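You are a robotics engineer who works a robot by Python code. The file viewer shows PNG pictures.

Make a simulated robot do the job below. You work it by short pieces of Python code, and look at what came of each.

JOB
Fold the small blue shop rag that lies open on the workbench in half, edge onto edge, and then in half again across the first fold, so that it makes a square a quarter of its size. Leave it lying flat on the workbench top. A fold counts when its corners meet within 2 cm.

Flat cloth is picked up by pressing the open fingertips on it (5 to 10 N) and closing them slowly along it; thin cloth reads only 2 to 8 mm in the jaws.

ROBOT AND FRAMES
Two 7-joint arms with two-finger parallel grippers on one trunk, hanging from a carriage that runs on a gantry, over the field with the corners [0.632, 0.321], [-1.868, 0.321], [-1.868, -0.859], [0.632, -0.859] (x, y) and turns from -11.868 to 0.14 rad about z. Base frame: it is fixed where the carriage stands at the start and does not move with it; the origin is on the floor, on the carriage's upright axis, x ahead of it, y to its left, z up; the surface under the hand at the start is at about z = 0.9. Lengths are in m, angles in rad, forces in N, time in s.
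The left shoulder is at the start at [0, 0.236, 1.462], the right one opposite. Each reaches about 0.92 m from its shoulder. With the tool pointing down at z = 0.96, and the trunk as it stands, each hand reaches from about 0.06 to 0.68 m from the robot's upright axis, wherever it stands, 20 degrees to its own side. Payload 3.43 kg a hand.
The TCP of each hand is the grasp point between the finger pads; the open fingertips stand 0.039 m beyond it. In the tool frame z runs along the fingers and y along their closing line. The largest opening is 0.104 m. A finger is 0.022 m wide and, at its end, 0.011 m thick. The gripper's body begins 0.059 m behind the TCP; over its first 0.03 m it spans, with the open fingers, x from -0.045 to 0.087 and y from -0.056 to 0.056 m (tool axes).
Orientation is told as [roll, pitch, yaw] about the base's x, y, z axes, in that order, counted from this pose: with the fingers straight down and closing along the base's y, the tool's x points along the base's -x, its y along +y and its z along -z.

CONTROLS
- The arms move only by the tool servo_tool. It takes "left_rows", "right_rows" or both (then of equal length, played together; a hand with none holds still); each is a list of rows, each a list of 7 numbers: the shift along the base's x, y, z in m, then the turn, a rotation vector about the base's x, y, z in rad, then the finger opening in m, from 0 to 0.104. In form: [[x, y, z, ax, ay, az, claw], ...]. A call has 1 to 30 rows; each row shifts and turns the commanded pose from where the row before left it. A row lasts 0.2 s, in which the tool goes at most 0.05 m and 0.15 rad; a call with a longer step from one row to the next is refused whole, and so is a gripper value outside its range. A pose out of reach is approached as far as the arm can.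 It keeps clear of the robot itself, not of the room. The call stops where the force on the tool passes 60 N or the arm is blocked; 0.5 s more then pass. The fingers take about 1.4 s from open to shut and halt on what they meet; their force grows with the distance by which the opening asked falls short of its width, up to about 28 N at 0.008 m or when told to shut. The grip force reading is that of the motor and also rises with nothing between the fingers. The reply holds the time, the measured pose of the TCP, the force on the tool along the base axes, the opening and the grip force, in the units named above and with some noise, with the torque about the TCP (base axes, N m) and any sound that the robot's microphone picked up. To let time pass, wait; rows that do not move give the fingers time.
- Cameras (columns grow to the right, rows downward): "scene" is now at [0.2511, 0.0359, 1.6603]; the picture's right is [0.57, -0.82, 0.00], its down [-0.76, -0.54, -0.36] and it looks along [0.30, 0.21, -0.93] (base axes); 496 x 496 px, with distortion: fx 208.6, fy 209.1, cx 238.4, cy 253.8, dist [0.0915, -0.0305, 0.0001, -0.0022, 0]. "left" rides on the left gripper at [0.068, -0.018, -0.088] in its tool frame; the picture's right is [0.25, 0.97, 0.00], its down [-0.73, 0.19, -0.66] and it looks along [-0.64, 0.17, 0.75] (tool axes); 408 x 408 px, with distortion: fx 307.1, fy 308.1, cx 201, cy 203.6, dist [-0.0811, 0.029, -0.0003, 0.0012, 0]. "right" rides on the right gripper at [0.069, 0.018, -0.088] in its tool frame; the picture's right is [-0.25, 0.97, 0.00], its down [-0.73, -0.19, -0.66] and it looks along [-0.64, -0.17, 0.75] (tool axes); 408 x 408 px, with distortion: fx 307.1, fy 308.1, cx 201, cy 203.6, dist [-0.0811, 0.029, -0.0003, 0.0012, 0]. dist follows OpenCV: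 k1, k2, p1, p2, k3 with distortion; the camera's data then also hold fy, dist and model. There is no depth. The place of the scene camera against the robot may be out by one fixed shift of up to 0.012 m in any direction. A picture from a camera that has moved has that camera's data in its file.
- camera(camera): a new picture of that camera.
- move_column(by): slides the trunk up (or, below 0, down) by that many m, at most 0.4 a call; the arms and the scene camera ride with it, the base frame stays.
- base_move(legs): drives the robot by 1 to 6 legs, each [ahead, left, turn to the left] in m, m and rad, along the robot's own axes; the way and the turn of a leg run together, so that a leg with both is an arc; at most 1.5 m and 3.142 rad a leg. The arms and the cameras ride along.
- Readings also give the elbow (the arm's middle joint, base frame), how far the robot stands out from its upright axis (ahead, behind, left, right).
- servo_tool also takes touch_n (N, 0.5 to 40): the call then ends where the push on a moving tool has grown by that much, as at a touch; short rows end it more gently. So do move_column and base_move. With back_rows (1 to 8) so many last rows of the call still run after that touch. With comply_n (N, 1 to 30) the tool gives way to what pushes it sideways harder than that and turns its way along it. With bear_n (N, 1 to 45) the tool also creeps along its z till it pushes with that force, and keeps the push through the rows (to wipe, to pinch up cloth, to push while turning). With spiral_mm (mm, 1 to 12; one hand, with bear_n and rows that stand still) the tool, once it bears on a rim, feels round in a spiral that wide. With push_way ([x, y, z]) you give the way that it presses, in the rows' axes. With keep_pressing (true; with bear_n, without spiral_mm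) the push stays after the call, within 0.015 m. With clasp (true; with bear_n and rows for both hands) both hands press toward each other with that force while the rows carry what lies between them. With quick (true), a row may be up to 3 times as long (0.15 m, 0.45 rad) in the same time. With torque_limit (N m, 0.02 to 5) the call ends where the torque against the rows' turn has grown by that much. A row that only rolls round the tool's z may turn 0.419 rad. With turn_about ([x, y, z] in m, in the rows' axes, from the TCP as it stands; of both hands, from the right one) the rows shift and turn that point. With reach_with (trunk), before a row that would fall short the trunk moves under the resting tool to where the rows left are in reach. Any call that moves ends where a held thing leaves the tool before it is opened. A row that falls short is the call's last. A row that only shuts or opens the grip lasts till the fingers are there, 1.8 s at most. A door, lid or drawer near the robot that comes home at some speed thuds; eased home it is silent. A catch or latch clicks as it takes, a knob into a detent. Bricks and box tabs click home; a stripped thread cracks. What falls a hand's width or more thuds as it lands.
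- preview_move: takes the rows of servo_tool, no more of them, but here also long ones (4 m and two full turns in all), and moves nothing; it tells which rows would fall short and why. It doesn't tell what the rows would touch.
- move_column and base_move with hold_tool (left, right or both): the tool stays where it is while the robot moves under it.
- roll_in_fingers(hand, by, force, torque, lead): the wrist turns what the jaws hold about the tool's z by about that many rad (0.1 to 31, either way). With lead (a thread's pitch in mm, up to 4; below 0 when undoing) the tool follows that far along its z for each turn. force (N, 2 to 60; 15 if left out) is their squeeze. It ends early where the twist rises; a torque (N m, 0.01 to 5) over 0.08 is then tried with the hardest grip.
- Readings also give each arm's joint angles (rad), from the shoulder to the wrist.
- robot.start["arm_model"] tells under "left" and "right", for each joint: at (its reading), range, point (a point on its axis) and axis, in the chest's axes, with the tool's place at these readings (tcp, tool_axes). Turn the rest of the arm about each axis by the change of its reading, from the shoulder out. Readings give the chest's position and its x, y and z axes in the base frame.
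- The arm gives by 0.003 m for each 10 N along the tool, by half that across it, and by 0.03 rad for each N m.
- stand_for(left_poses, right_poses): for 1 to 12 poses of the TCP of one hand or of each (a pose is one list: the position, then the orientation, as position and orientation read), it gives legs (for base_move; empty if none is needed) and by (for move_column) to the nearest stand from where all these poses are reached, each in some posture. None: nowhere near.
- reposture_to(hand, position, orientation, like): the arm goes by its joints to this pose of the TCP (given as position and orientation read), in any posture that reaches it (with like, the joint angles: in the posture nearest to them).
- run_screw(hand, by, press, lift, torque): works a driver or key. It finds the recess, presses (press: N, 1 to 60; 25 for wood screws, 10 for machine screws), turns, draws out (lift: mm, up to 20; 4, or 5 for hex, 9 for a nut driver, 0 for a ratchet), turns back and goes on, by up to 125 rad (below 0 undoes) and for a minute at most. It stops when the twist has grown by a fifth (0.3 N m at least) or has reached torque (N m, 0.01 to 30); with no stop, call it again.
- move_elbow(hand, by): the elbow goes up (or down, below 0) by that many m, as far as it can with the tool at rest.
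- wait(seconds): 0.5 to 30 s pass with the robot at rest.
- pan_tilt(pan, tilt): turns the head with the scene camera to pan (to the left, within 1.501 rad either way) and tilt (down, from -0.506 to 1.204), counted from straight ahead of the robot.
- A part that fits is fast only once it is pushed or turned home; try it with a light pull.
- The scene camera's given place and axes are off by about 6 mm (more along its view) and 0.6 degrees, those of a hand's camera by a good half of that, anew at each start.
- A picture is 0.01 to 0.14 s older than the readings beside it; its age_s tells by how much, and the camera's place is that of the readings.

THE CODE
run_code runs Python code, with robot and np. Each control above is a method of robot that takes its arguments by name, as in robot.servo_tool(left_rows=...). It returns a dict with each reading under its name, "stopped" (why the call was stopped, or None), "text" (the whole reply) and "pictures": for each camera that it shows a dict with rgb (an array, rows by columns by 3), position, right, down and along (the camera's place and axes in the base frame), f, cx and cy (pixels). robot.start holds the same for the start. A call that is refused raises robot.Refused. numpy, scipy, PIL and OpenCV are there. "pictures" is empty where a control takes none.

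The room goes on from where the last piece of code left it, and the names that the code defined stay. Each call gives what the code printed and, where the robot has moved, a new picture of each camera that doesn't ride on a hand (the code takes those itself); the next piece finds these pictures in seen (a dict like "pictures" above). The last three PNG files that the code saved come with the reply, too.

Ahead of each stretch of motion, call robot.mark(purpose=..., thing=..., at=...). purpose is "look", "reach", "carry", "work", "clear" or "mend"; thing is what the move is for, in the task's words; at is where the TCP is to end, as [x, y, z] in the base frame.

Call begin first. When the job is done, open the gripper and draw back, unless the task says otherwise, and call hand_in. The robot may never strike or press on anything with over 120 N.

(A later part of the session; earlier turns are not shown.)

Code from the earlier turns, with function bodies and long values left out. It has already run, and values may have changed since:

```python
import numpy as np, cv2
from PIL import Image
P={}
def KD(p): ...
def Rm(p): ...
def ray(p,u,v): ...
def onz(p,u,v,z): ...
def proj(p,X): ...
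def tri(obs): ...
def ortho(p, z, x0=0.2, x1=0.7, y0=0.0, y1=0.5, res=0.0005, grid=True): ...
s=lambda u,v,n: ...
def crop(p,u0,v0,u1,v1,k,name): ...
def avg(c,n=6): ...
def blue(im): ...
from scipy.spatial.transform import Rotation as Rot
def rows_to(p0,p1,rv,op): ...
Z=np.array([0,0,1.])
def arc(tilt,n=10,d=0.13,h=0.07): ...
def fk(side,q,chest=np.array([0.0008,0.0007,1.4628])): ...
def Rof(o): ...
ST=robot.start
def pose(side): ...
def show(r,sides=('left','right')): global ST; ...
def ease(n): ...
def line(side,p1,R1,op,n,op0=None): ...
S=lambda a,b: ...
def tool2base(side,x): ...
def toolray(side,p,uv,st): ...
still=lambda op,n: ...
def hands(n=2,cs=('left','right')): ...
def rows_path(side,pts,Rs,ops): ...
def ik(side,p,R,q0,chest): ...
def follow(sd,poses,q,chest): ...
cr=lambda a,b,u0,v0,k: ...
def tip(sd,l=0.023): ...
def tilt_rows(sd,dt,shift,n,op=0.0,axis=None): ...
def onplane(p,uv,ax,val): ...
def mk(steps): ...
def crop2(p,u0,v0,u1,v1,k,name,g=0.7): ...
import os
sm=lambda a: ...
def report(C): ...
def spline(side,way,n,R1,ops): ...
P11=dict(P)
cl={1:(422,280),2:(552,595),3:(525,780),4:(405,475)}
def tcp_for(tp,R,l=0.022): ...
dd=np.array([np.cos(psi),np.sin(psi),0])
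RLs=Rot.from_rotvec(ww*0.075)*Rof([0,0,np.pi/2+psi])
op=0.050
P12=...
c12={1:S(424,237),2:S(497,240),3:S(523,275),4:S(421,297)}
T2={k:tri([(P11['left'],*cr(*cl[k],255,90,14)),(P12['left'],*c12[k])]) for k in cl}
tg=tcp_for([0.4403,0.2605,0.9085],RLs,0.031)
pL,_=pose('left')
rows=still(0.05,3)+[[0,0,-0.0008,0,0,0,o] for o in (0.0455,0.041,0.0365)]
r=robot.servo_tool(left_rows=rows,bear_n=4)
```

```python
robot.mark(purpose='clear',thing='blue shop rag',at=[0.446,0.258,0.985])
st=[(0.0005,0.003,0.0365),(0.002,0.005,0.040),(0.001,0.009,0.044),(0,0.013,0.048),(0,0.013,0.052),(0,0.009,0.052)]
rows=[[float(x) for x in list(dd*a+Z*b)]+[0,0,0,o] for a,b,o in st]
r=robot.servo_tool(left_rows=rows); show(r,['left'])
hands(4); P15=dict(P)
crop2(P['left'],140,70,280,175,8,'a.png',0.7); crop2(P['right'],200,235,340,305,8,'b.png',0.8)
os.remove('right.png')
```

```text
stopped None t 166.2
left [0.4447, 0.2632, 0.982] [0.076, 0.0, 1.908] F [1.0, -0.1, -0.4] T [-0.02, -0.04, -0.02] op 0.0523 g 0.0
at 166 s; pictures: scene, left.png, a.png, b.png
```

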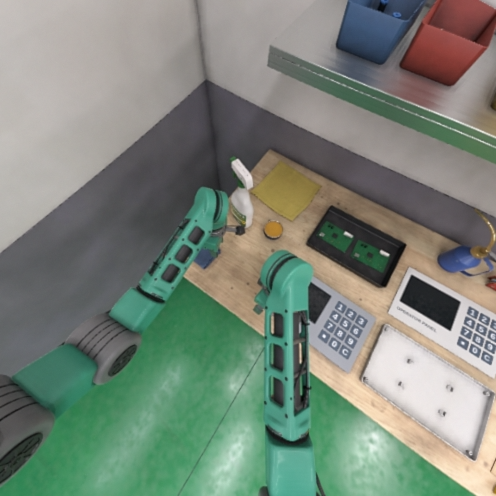

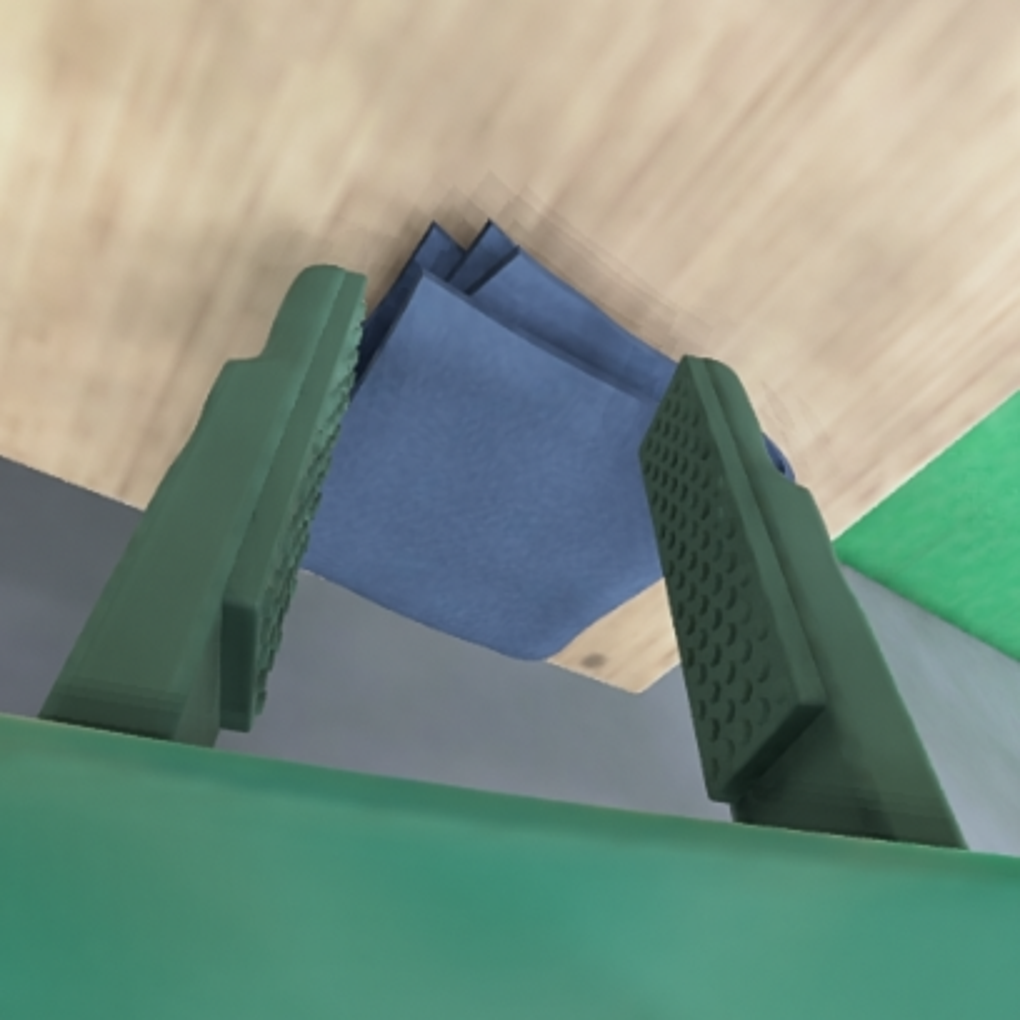

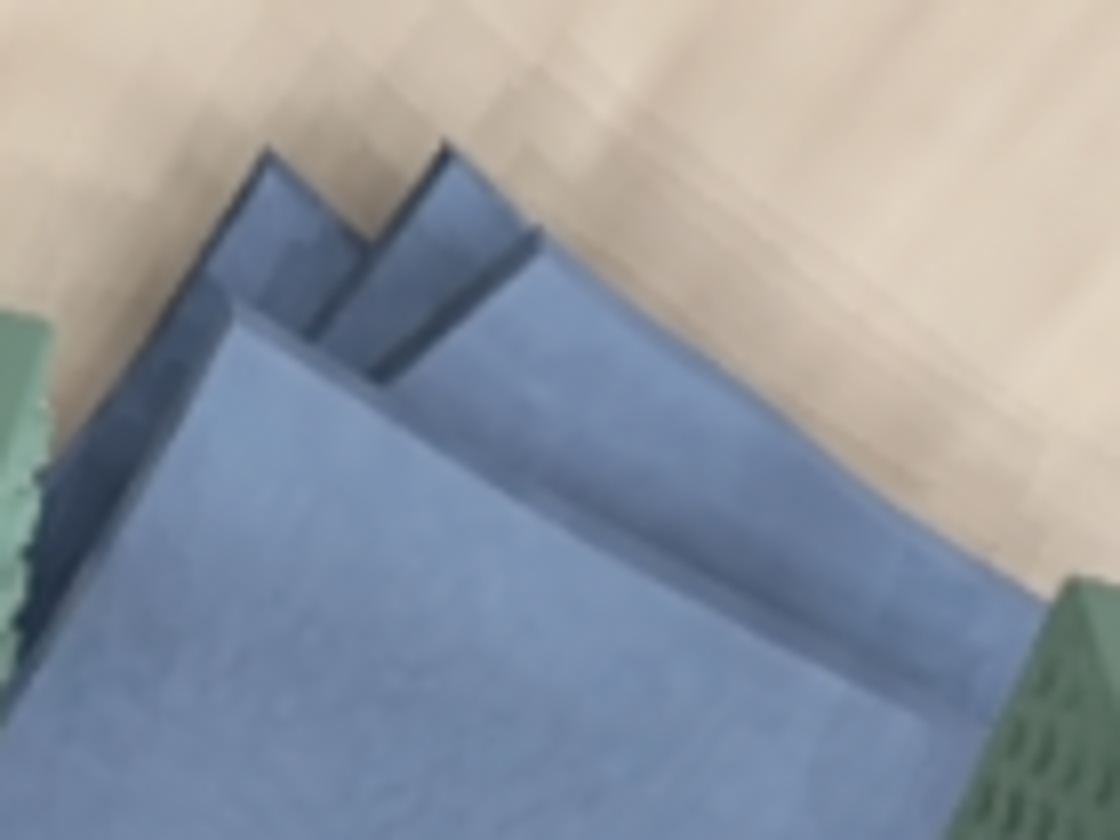

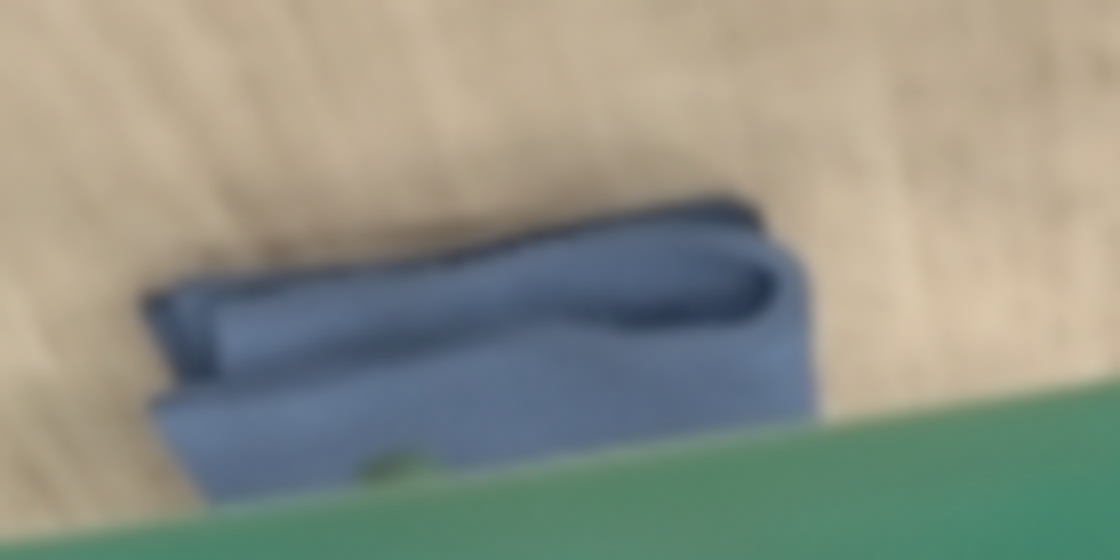

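```python
c15={1:cr(268,162,140,70,8),2:cr(450,160,140,70,8),3:cr(545,255,140,70,8),4:cr(232,322,140,70,8)}
c12b={1:cr(238,122,140,80,8),2:cr(470,130,140,80,8),3:cr(553,240,140,80,8),4:cr(230,305,140,80,8)}
print('before'); report({k:onz(P12['left'],*c12b[k],z) for k,z in zip((1,2,3,4),(0.9047,0.910,0.9172,0.9215))})
print('after'); report({k:onz(P15['left'],*c15[k],z) for k,z in zip((1,2,3,4),(0.9047,0.910,0.9160,0.9215))})
r15={1:cr(140,312,200,235,8),2:cr(172,300,200,235,8),3:cr(215,325,200,235,8),4:cr(145,412,200,235,8)}
T3={k:tri([(P15['left'],*c15[k]),(P15['right'],*r15[k])]) for k in cl}
print([T3[k][1] for k in T3]); report({k:T3[k][0] for k in T3})
```

```text
before
1 [0.4541 0.2599 0.9047]
2 [0.4423 0.2507 0.91  ]
3 [0.4359 0.2517 0.9172]
4 [0.4521 0.2642 0.9215]
{'12': (15.0, 15.9), '13': (20.0, 23.5), '14': (4.7, 17.4), '23': (6.4, 9.6), '24': (16.6, 20.2), '34': (20.4, 20.8)}
after
1 [0.4551 0.262  0.9047]
2 [0.4462 0.2538 0.91  ]
3 [0.4392 0.254  0.916 ]
4 [0.4552 0.2663 0.9215]
{'12': (12.1, 13.2), '13': (17.8, 21.1), '14': (4.3, 17.3), '23': (7.0, 9.2), '24': (15.4, 19.2), '34': (20.2, 20.9)}
[[0.0022, 0.0022], [0.0027, 0.0027], [0.0028, 0.0028], [0.0028, 0.0028]]
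1 [0.4571 0.2604 0.9053]
2 [0.4489 0.2518 0.9113]
3 [0.4423 0.2516 0.9179]
4 [0.4577 0.2644 0.9216]
{'12': (11.9, 13.4), '13': (17.2, 21.4), '14': (4.0, 16.8), '23': (6.6, 9.3), '24': (15.3, 18.5), '34': (20.0, 20.3)}
at 166 s; pictures: none, as the robot has not moved
```

```python
for q in [(560,325),(640,340),(720,340),(780,320),(808,290),(700,228)]:
    print(q,[onplane(P15['right'],cr(*q,200,235,8),1,y).round(4).tolist() for y in (0.263,0.267)])
RLr=Rof([0,0,np.pi/2-0.12])
tg=tcp_for([0.376,0.286,0.949],RLr)
pL,_=pose('left')
rows=spline('left',[(pL+tg)/2+Z*0.004,tg],7,RLr,[0.002]*7)
print(robot.preview_move(left_rows=rows)['text'])
robot.mark(purpose='mend',thing='blue shop rag',at=[float(x) for x in tg])
r=robot.servo_tool(left_rows=rows); show(r,['left'])
hands(3,['left']); P16=dict(P)
```

```text
(560, 325) [[0.3951, 0.263, 0.9207], [0.3955, 0.267, 0.9179]]
(640, 340) [[0.3841, 0.263, 0.9262], [0.3844, 0.267, 0.9235]]
(720, 340) [[0.373, 0.263, 0.929], [0.3731, 0.267, 0.9263]]
(780, 320) [[0.3641, 0.263, 0.9279], [0.3641, 0.267, 0.9252]]
(808, 290) [[0.3592, 0.263, 0.9239], [0.3591, 0.267, 0.9212]]
(700, 228) [[0.3719, 0.263, 0.9092], [0.372, 0.267, 0.9062]]
every row is in reach
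stopped None t 168.0
left [0.377, 0.2869, 0.9697] [0.005, -0.001, 1.446] F [1.1, -0.5, 0.3] T [0.0, -0.03, -0.02] op 0.0 g 27.6
at 168 s; pictures: scene, left.png
```

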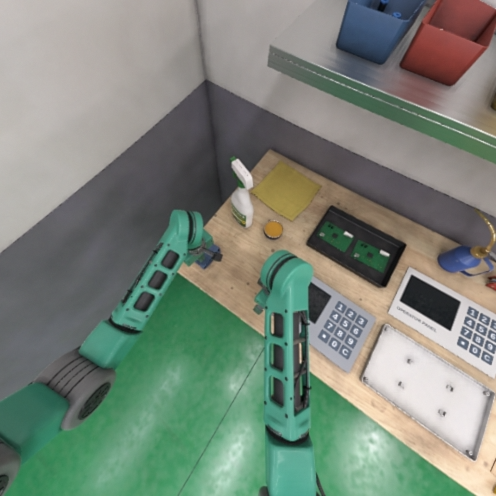

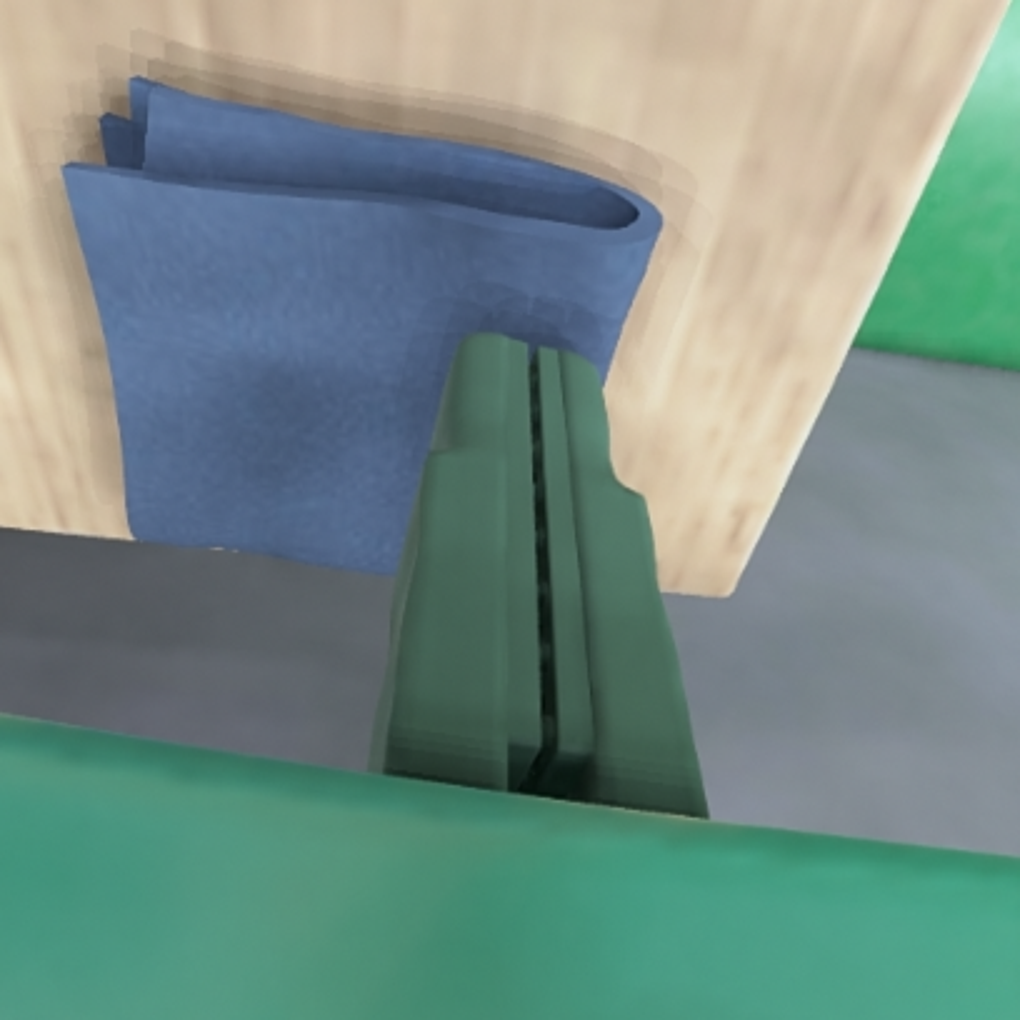

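```python
crop2(P16['left'],15,20,85,80,15,'a.png',0.7)
print('tube tip',tri([(P16['left'],*S(661,222)),(P15['right'],*cr(806,292,200,235,8))]))
print('tube top',tri([(P16['left'],*S(590,241)),(P15['right'],*cr(720,350,200,235,8))]))
c16={1:S(99,121),2:S(129,84),3:S(148,92),4:S(62,169)}
T4={k:tri([(P15['left'],*c15[k]),(P16['left'],*c16[k])]) for k in cl}
print([T4[k][1] for k in T4]); report({k:T4[k][0] for k in T4})
```

```text
tube tip (array([0.3564662 , 0.25909137, 0.92836809]), [0.0034, 0.0034])
tube top (array([0.36933348, 0.26234381, 0.93257267]), [0.0042, 0.0042])
[[0.0, 0.0], [0.0001, 0.0001], [0.0005, 0.0005], [0.0003, 0.0003]]
1 [0.4557 0.2609 0.9078]
2 [0.447  0.2528 0.9128]
3 [0.4408 0.252  0.9207]
4 [0.456  0.2647 0.9247]
{'12': (11.9, 12.9), '13': (17.4, 21.7), '14': (3.8, 17.3), '23': (6.3, 10.1), '24': (14.9, 19.1), '34': (19.8, 20.2)}
at 168 s; pictures: a.png
```

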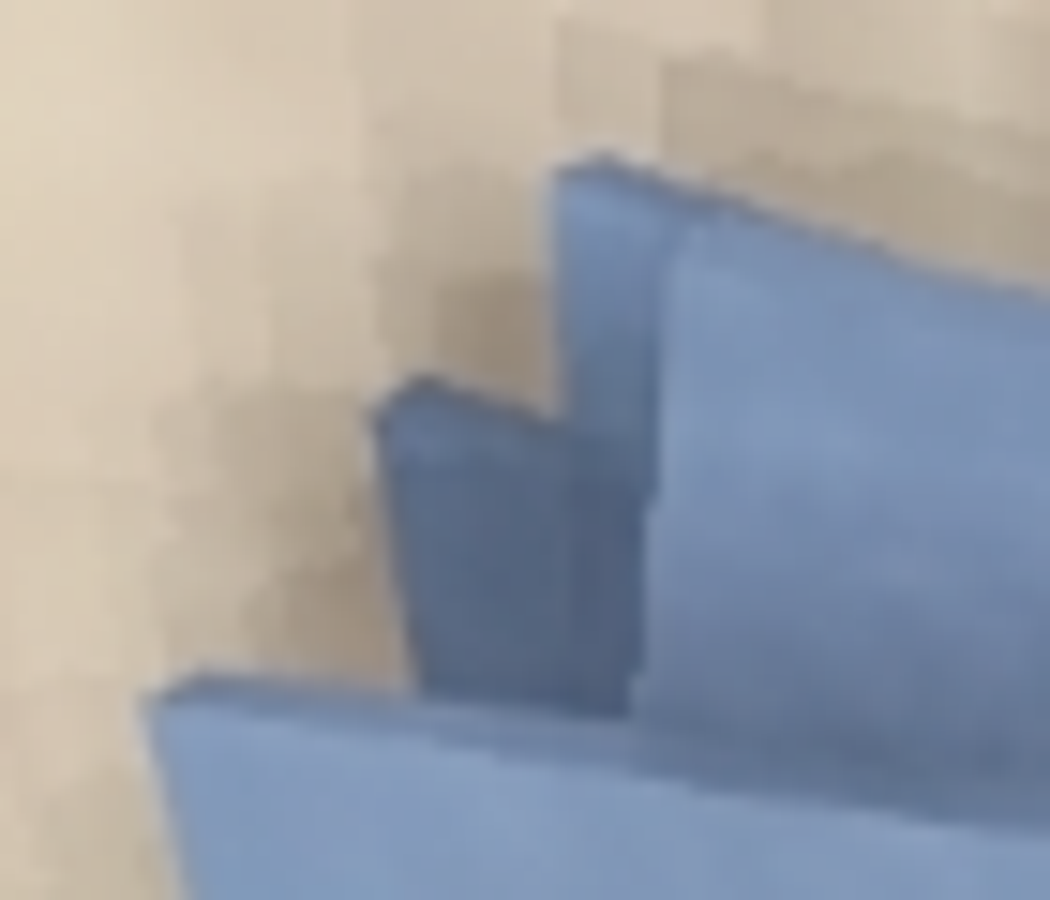

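```python
robot.mark(purpose='mend',thing='blue shop rag',at=[0.368,0.285,0.946])
st=[(0,-0.001,-0.006),(0,-0.001,-0.007),(-0.0005,0,-0.005),(-0.002,-0.0003,-0.003),(-0.002,-0.0003,-0.002),(-0.002,-0.0003,-0.001),(-0.002,-0.0003,0)]
r=robot.servo_tool(left_rows=[[a,b,c,0,0,0,0.002] for a,b,c in st]); show(r,['left']); print(tip('left',0.022))
hands(2,['left']); P17=dict(P); P17['right']=avg('right',4)
crop2(P17['right'],200,235,340,305,8,'b.png',0.8)
```

```text
stopped None t 169.7
left [0.3696, 0.2824, 0.9449] [0.005, 0.0, 1.446] F [-0.4, -0.1, -0.7] T [-0.03, -0.03, -0.05] op 0.0 g 26.8
[0.36949086 0.28241369 0.92290027]
at 170 s; pictures: scene, left.png, b.png
```

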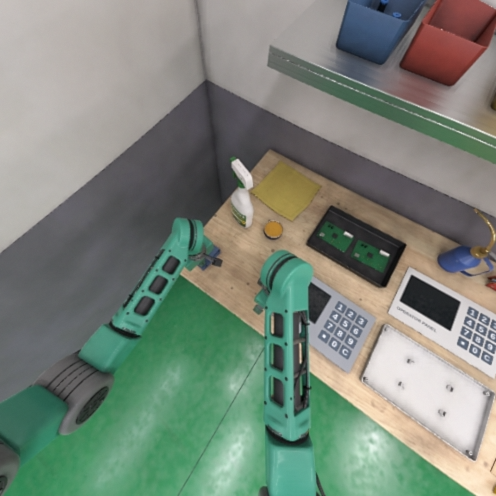

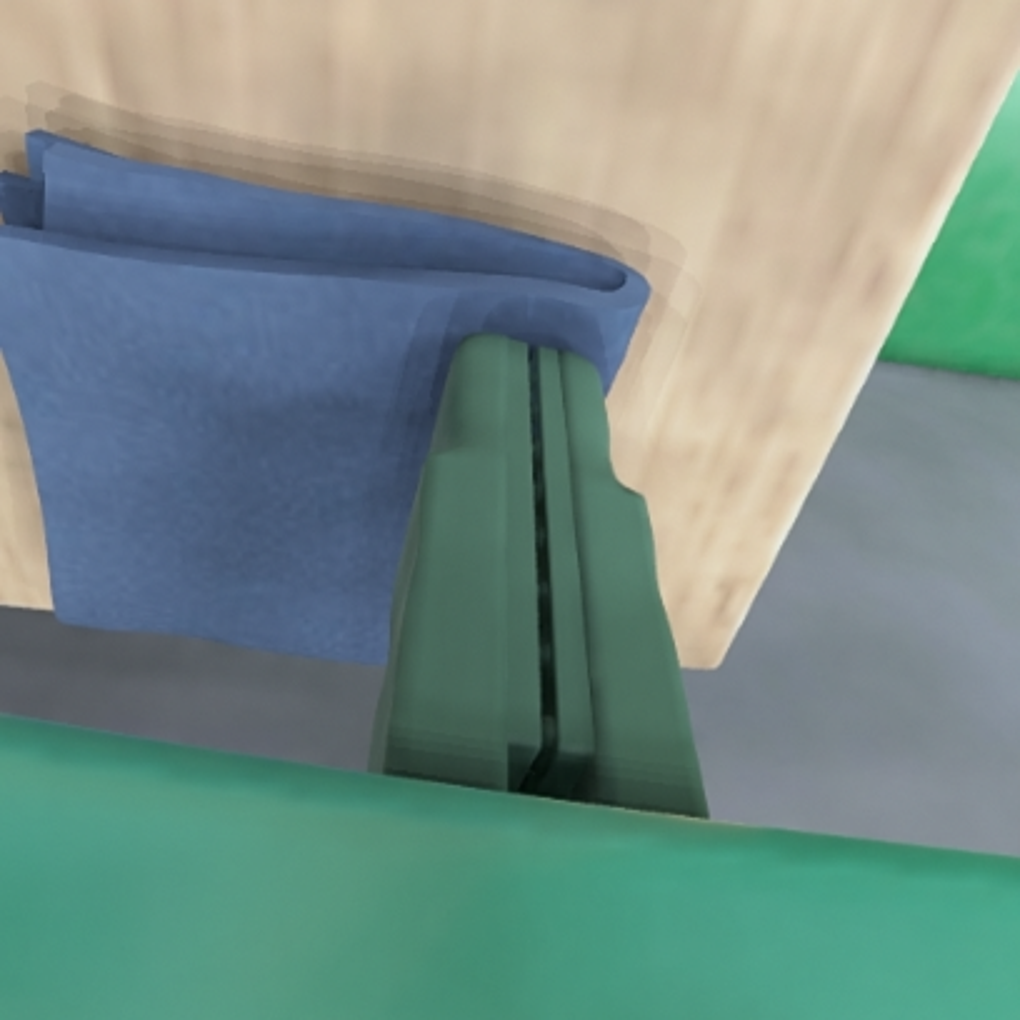

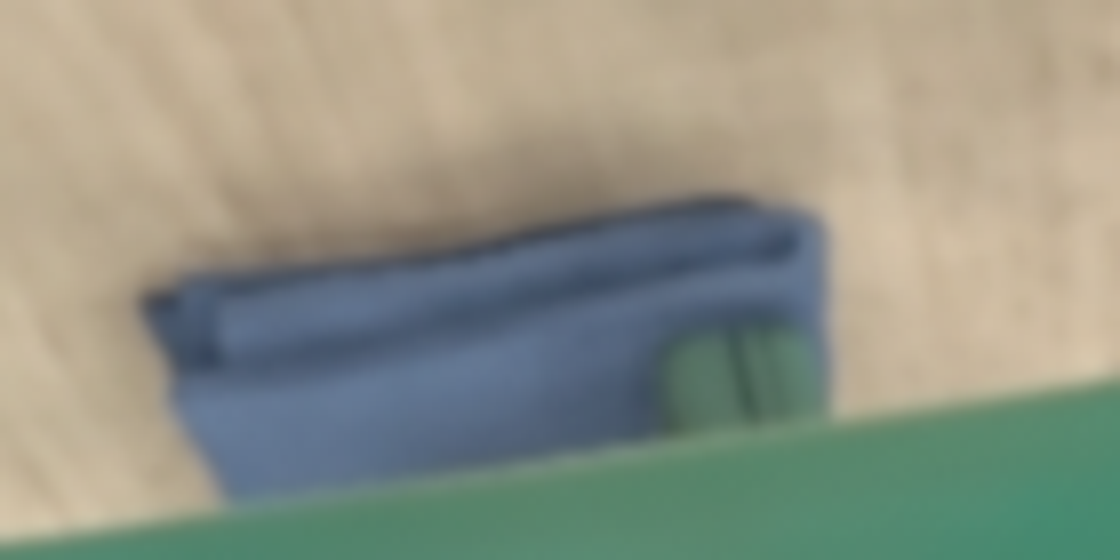

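```python
def ov(p,z,name=None):
    im=ortho(p,z,0.42,0.47,0.235,0.285,0.0001,grid=False); im=((im/255.)**0.6*255).astype(np.uint8)
    for y in np.arange(0.24,0.285,0.01):
        c=int(round((0.285-y)/0.0001)); cv2.line(im,(c,0),(c,im.shape[0]),(255,255,255),1); cv2.putText(im,f'{y:.2f}',(c+2,14),0,0.45,(255,0,0),1)
    for x in np.arange(0.43,0.47,0.01):
        c=int(round((0.47-x)/0.0001)); cv2.line(im,(0,c),(im.shape[1],c),(255,255,255),1); cv2.putText(im,f'{x:.2f}',(2,c-2),0,0.45,(255,0,0),1)
    return im[:500,:500]
Image.fromarray(np.vstack([np.hstack([ov(P16['left'],0.919),ov(P17['left'],0.919)]),np.hstack([ov(P15['right'],0.919),ov(P17['right'],0.919)])])).save('a.png')
```

```text
at 170 s; pictures: a.png
```

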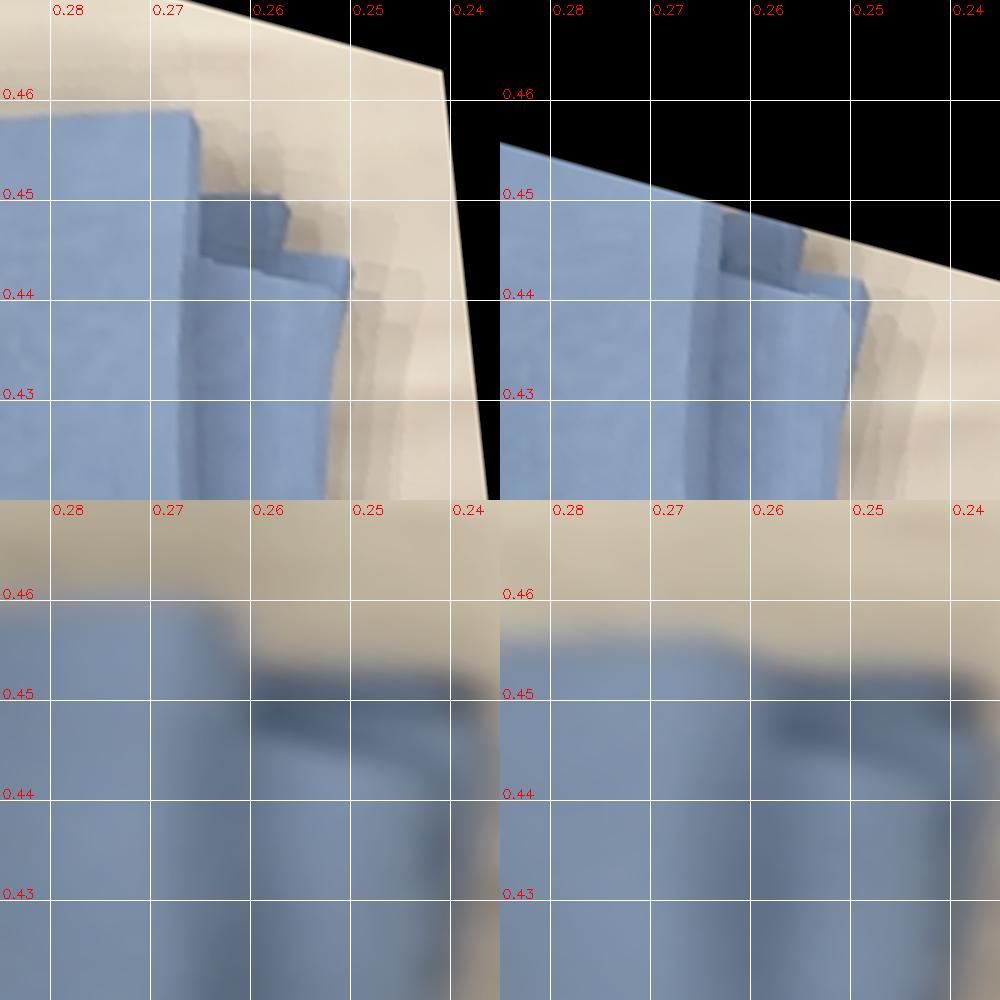

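```python
robot.mark(purpose='mend',thing='blue shop rag',at=[0.3696,0.2824,0.934])
r=robot.servo_tool(left_rows=[[0,0,-0.0035,0,0,0,0.002]]*4,touch_n=5); show(r,['left'])
robot.mark(purpose='clear',thing='blue shop rag',at=[0.40,0.275,0.995])
pL,_=pose('left')
rows=spline('left',[pL+np.array([-0.0005,0,0.03]),[0.40,0.275,0.995]],9,RLr,[0.002]*5+[0.104]*4)
r=robot.servo_tool(left_rows=rows); show(r,['left'])
hands(4); P18=dict(P)
crop2(P18['right'],200,235,340,305,8,'b.png',0.8); os.remove('right.png')
```

```text
stopped None t 171.0
left [0.3692, 0.2829, 0.9329] [0.005, 0.0, 1.446] F [-1.1, -0.9, 4.2] T [-0.01, 0.04, -0.04] op 0.0 g 27.8
stopped None t 173.3
left [0.3998, 0.2743, 0.993] [-0.005, -0.003, 1.454] F [0.2, -0.2, -0.5] T [-0.04, 0.04, -0.02] op 0.0857 g 0.1
at 174 s; pictures: scene, left.png, b.png
```

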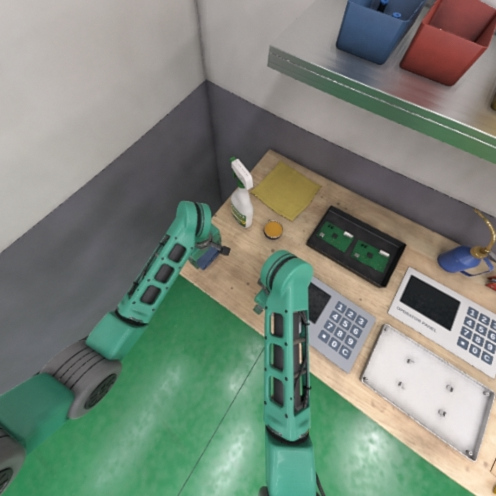

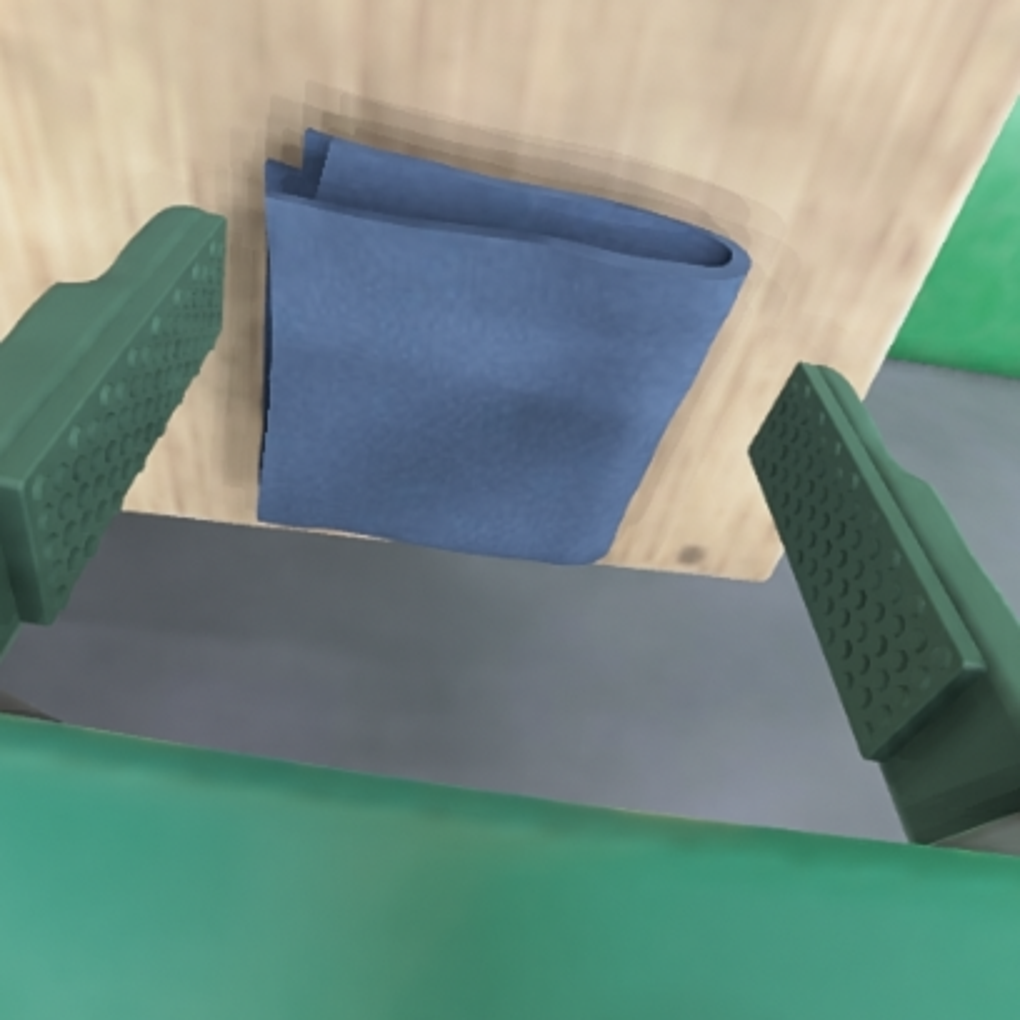

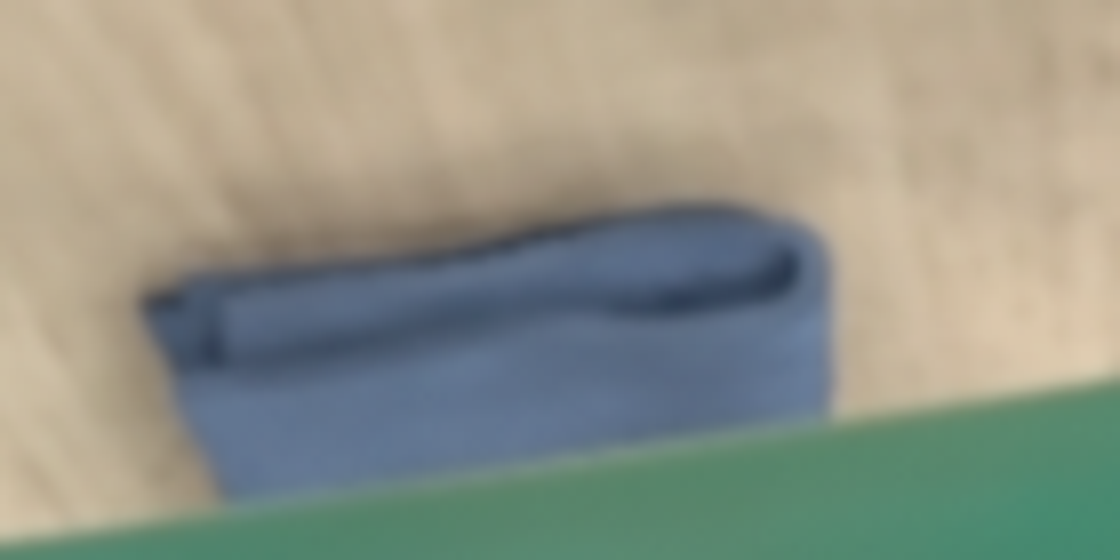

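```python
P18['left']=avg('left',4)
crop2(P18['left'],90,40,160,100,15,'a.png',0.7)
```

```text
at 174 s; pictures: a.png
```

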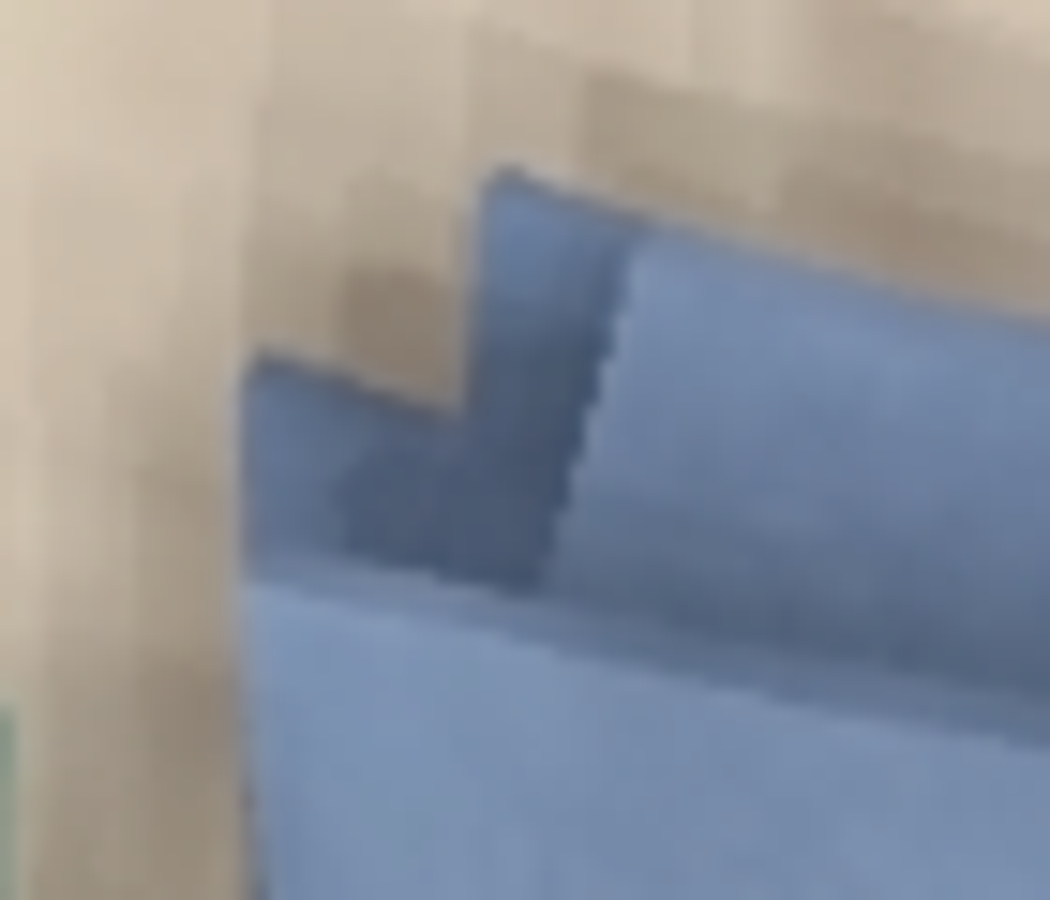

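```python
c18={1:cr(238,385,90,40,15),2:cr(480,197,90,40,15),3:cr(628,262,90,40,15),4:cr(238,587,90,40,15)}
report({k:onz(P18['left'],*c18[k],z) for k,z in zip((1,2,3,4),(0.9050,0.910,0.9170,0.9217))})
r18={1:cr(140,312,200,235,8),2:cr(182,295,200,235,8),3:cr(222,315,200,235,8),4:cr(172,402,200,235,8)}
T5={k:tri([(P18['left'],*c18[k]),(P18['right'],*r18[k])]) for k in cl}
print([T5[k][1] for k in T5]); report({k:T5[k][0] for k in T5})
print('top tube tip',tri([(P18['left'],*S(750,265)),(P18['right'],*cr(828,268,200,235,8))]))
print('top tube top',tri([(P18['left'],*S(690,274)),(P18['right'],*cr(745,325,200,235,8))]))
print('low tube tip',onz(P18['right'],*cr(775,212,200,235,8),0.908),onz(P15['right'],*cr(762,215,200,235,8),0.908))
```

```text
1 [0.4564 0.2608 0.905 ]
2 [0.4462 0.2515 0.91  ]
3 [0.4397 0.251  0.917 ]
4 [0.4523 0.2621 0.9217]
{'12': (13.8, 14.7), '13': (19.4, 22.8), '14': (4.3, 17.2), '23': (6.5, 9.6), '24': (12.2, 16.9), '34': (16.8, 17.5)}
[[0.0014, 0.0014], [0.0018, 0.0018], [0.0018, 0.0018], [0.0014, 0.0014]]
1 [0.4584 0.2614 0.9029]
2 [0.4482 0.2517 0.9089]
3 [0.442  0.2516 0.9143]
4 [0.4543 0.2628 0.9198]
{'12': (14.1, 15.4), '13': (19.1, 22.3), '14': (4.3, 17.5), '23': (6.2, 8.2), '24': (12.6, 16.7), '34': (16.6, 17.5)}
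top tube tip (array([0.35305532, 0.2590563 , 0.9260049 ]), [0.0035, 0.0035])
top tube top (array([0.3663532 , 0.2612442 , 0.93060757]), [0.0034, 0.0034])
low tube tip [0.36096638 0.2648595  0.908     ] [0.3626257  0.26479323 0.908     ]
at 174 s; pictures: none, as the robot has not moved
```

```python
psi=0.63; dd=np.array([np.cos(psi),np.sin(psi),0]); ww=np.array([-np.sin(psi),np.cos(psi),0])
tilt=0.235; RLs=Rot.from_rotvec(ww*tilt)*Rof([0,0,np.pi/2+psi]); op=0.041; lt=0.0293
mid=np.array([0.4429+0.002,0.264,0]); cen=mid-ww*0.011
hov=tcp_for(cen+Z*0.94,RLs,lt); print(cen,hov)
pL,_=pose('left')
rows=spline('left',[(pL+hov)/2+Z*0.004,hov],9,RLs,[op]*9)
pv=robot.preview_move(left_rows=rows+[[0,0,-0.034,0,0,0,op]]); print(pv['text'])
if pv['text'].startswith('every row'):
    robot.mark(purpose='mend',thing='blue shop rag',at=[float(x) for x in hov])
    r=robot.servo_tool(left_rows=rows); show(r,['left']); print(tip('left',lt))
    hands(3,['left']); P19=dict(P)
    crop2(P['left'],140,70,280,190,8,'a.png',0.7)
```

```text
[0.45138059 0.2551117  0.        ] [0.4568932  0.25913102 0.96849467]
every row is in reach
stopped None t 175.8
left [0.4559, 0.2596, 0.9686] [0.237, 0.004, 2.196] F [-0.6, 0.3, -0.4] T [0.01, -0.01, -0.01] op 0.0406 g 0.0
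[0.45038866 0.25548144 0.94011926]
at 176 s; pictures: scene, left.png, a.png
```

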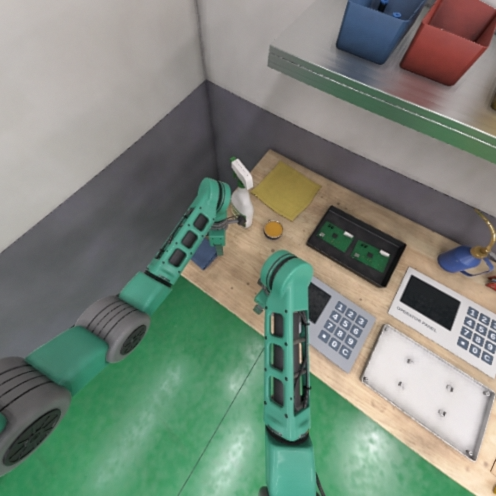

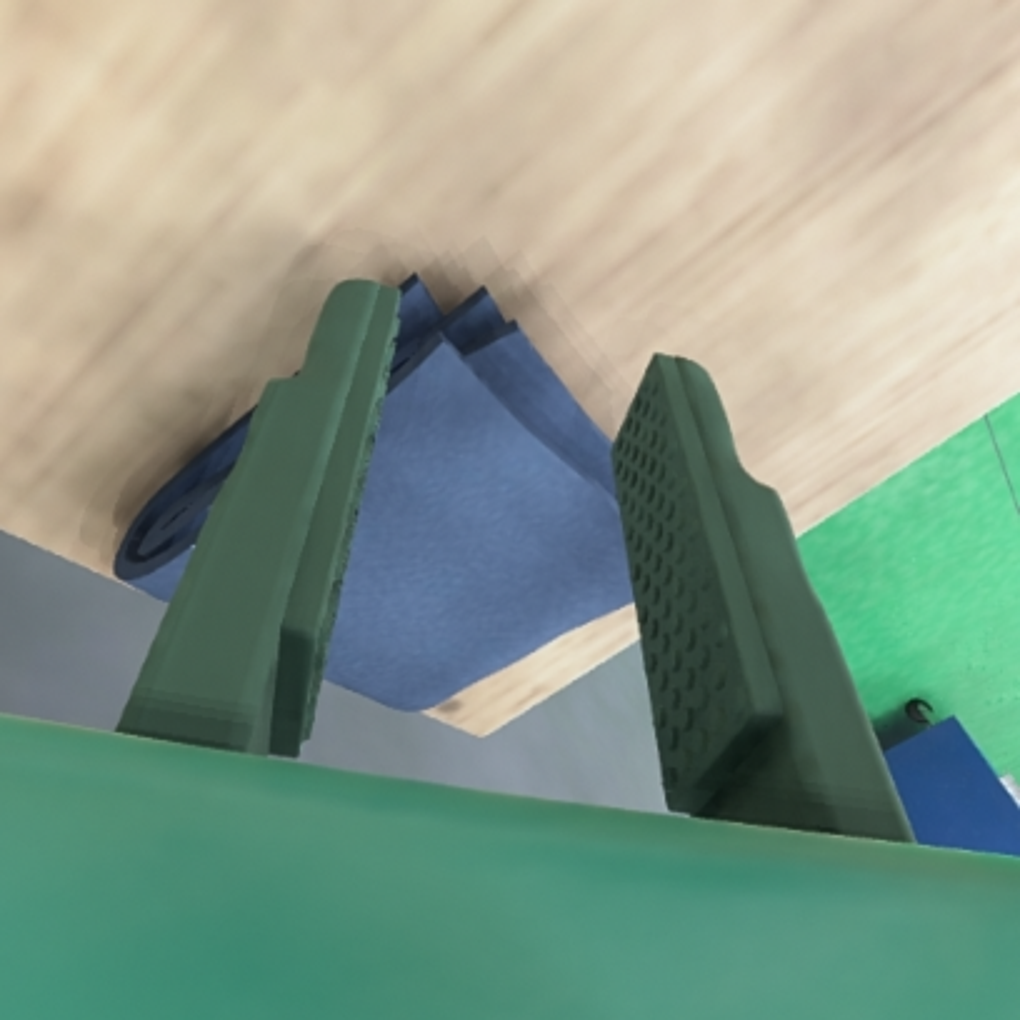

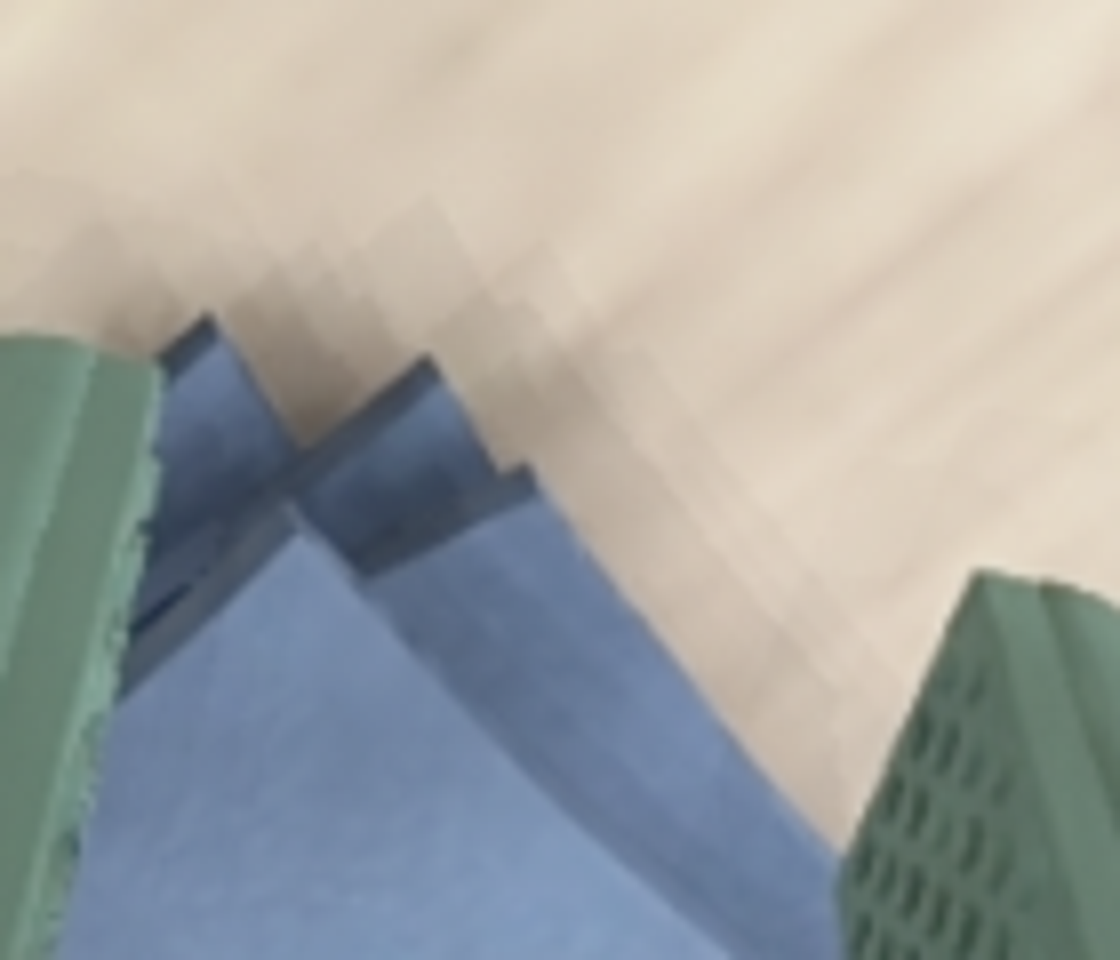

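```python
c19={1:cr(220,338,140,70,8),2:cr(440,383,140,70,8),3:cr(540,495,140,70,8),4:cr(300,530,140,70,8)}
T6={k:tri([(P18['left'],*c18[k]),(P19['left'],*c19[k])]) for k in cl}
print([T6[k][1] for k in T6]); report({k:T6[k][0] for k in T6})
ZS=(0.9050,0.910,0.9170,0.9217)
report({k:onz(P19['left'],*c19[k],z) for k,z in zip((1,2,3,4),ZS)})
print('edge3',[onz(P19['left'],*cr(*q,140,70,8),0.916).round(4).tolist() for q in [(620,600),(700,700),(780,795)]])
print('edge1',[onz(P19['left'],*q,0.905).round(4).tolist() for q in [cr(165,385,140,70,8),S(250,415)]])
for nm,q in dict(A_deep=(611,456),A_out=(655,353),B_out=(401,290)).items():
    o,d=toolray('left',P19['left'],S(*q),ST); x=o+d*(lt-o[2])/d[2]; print(nm,x.round(4),tool2base('left',x).round(4))
    if nm=='B_out': print('B_deep',tool2base('left',x-np.array([0.023,0,0])).round(4))
```

```text
[[0.0004, 0.0004], [0.0005, 0.0005], [0.0004, 0.0004], [0.0003, 0.0003]]
1 [0.4566 0.2613 0.9045]
2 [0.4463 0.2522 0.9094]
3 [0.4397 0.2514 0.917 ]
4 [0.4522 0.2623 0.9221]
{'12': (13.7, 14.6), '13': (19.6, 23.2), '14': (4.4, 18.2), '23': (6.7, 10.0), '24': (11.7, 17.3), '34': (16.6, 17.4)}
1 [0.4567 0.2616 0.905 ]
2 [0.4465 0.2526 0.91  ]
3 [0.4396 0.2518 0.917 ]
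4 [0.4519 0.2628 0.9217]
{'12': (13.6, 14.5), '13': (19.7, 23.1), '14': (5.0, 17.4), '23': (6.9, 9.8), '24': (11.5, 16.4), '34': (16.5, 17.1)}
edge3 [[0.4285, 0.2532, 0.916], [0.4175, 0.2542, 0.916], [0.4058, 0.255, 0.916]]
edge1 [[0.4569, 0.2663, 0.905], [0.4607, 0.3101, 0.905]]
A_deep [-0.012   0.0255  0.0293] [0.4232 0.2507 0.9461]
A_out [0.0109 0.0253 0.0293] [0.4368 0.2322 0.9461]
B_out [ 0.0113 -0.0192  0.0293] [0.4721 0.2573 0.9357]
B_deep [0.4587 0.2759 0.9356]
at 176 s; pictures: none, as the robot has not moved
```

```python
t0=tip('left',lt); tgt=np.r_[(t0+dd*0.0015)[:2],0.9070]; tg=tcp_for(tgt,RLs,lt)
robot.mark(purpose='mend',thing='blue shop rag',at=[float(x) for x in tg])
pL,_=pose('left')
rows=spline('left',[np.r_[tg[:2],pL[2]-0.010],tg],6,RLs,[op]*6)
r=robot.servo_tool(left_rows=rows); show(r,['left']); print(tip('left',lt),tgt)
hands(1,['left']); P20=dict(P); crop2(P['left'],140,100,280,220,8,'a.png',0.7)
err=tgt-tip('left',lt)
if np.abs(err).max()<0.003:
    ez=float(np.clip(err[2],-0.002,0.002))
    r=robot.servo_tool(left_rows=[[0,0,ez-0.0006,0,0,0,0.0375],[0,0,-0.0006,0,0,0,0.034],[0,0,-0.0005,0,0,0,0.0305]]+still(0.0305,1)); show(r,['left']); print(tip('left',0.0275))
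    hands(2,['left']); P21=dict(P); crop2(P['left'],140,100,280,220,8,'b.png',0.7)
```

```text
stopped None t 177.3
left [0.4551, 0.2611, 0.9352] [0.242, 0.002, 2.204] F [0.1, 0.1, 0.2] T [0.01, 0.02, 0.01] op 0.0406 g 0.1
[0.44947331 0.25689925 0.90675384] [0.4516007  0.25636516 0.907     ]
stopped None t 183.3
left [0.4578, 0.2594, 0.9345] [0.238, -0.005, 2.204] F [-0.9, -0.1, -0.1] T [-0.01, -0.01, -0.02] op 0.0304 g 0.2
[0.45249444 0.2556713  0.90777552]
at 183 s; pictures: scene, a.png, left.png, b.png
```

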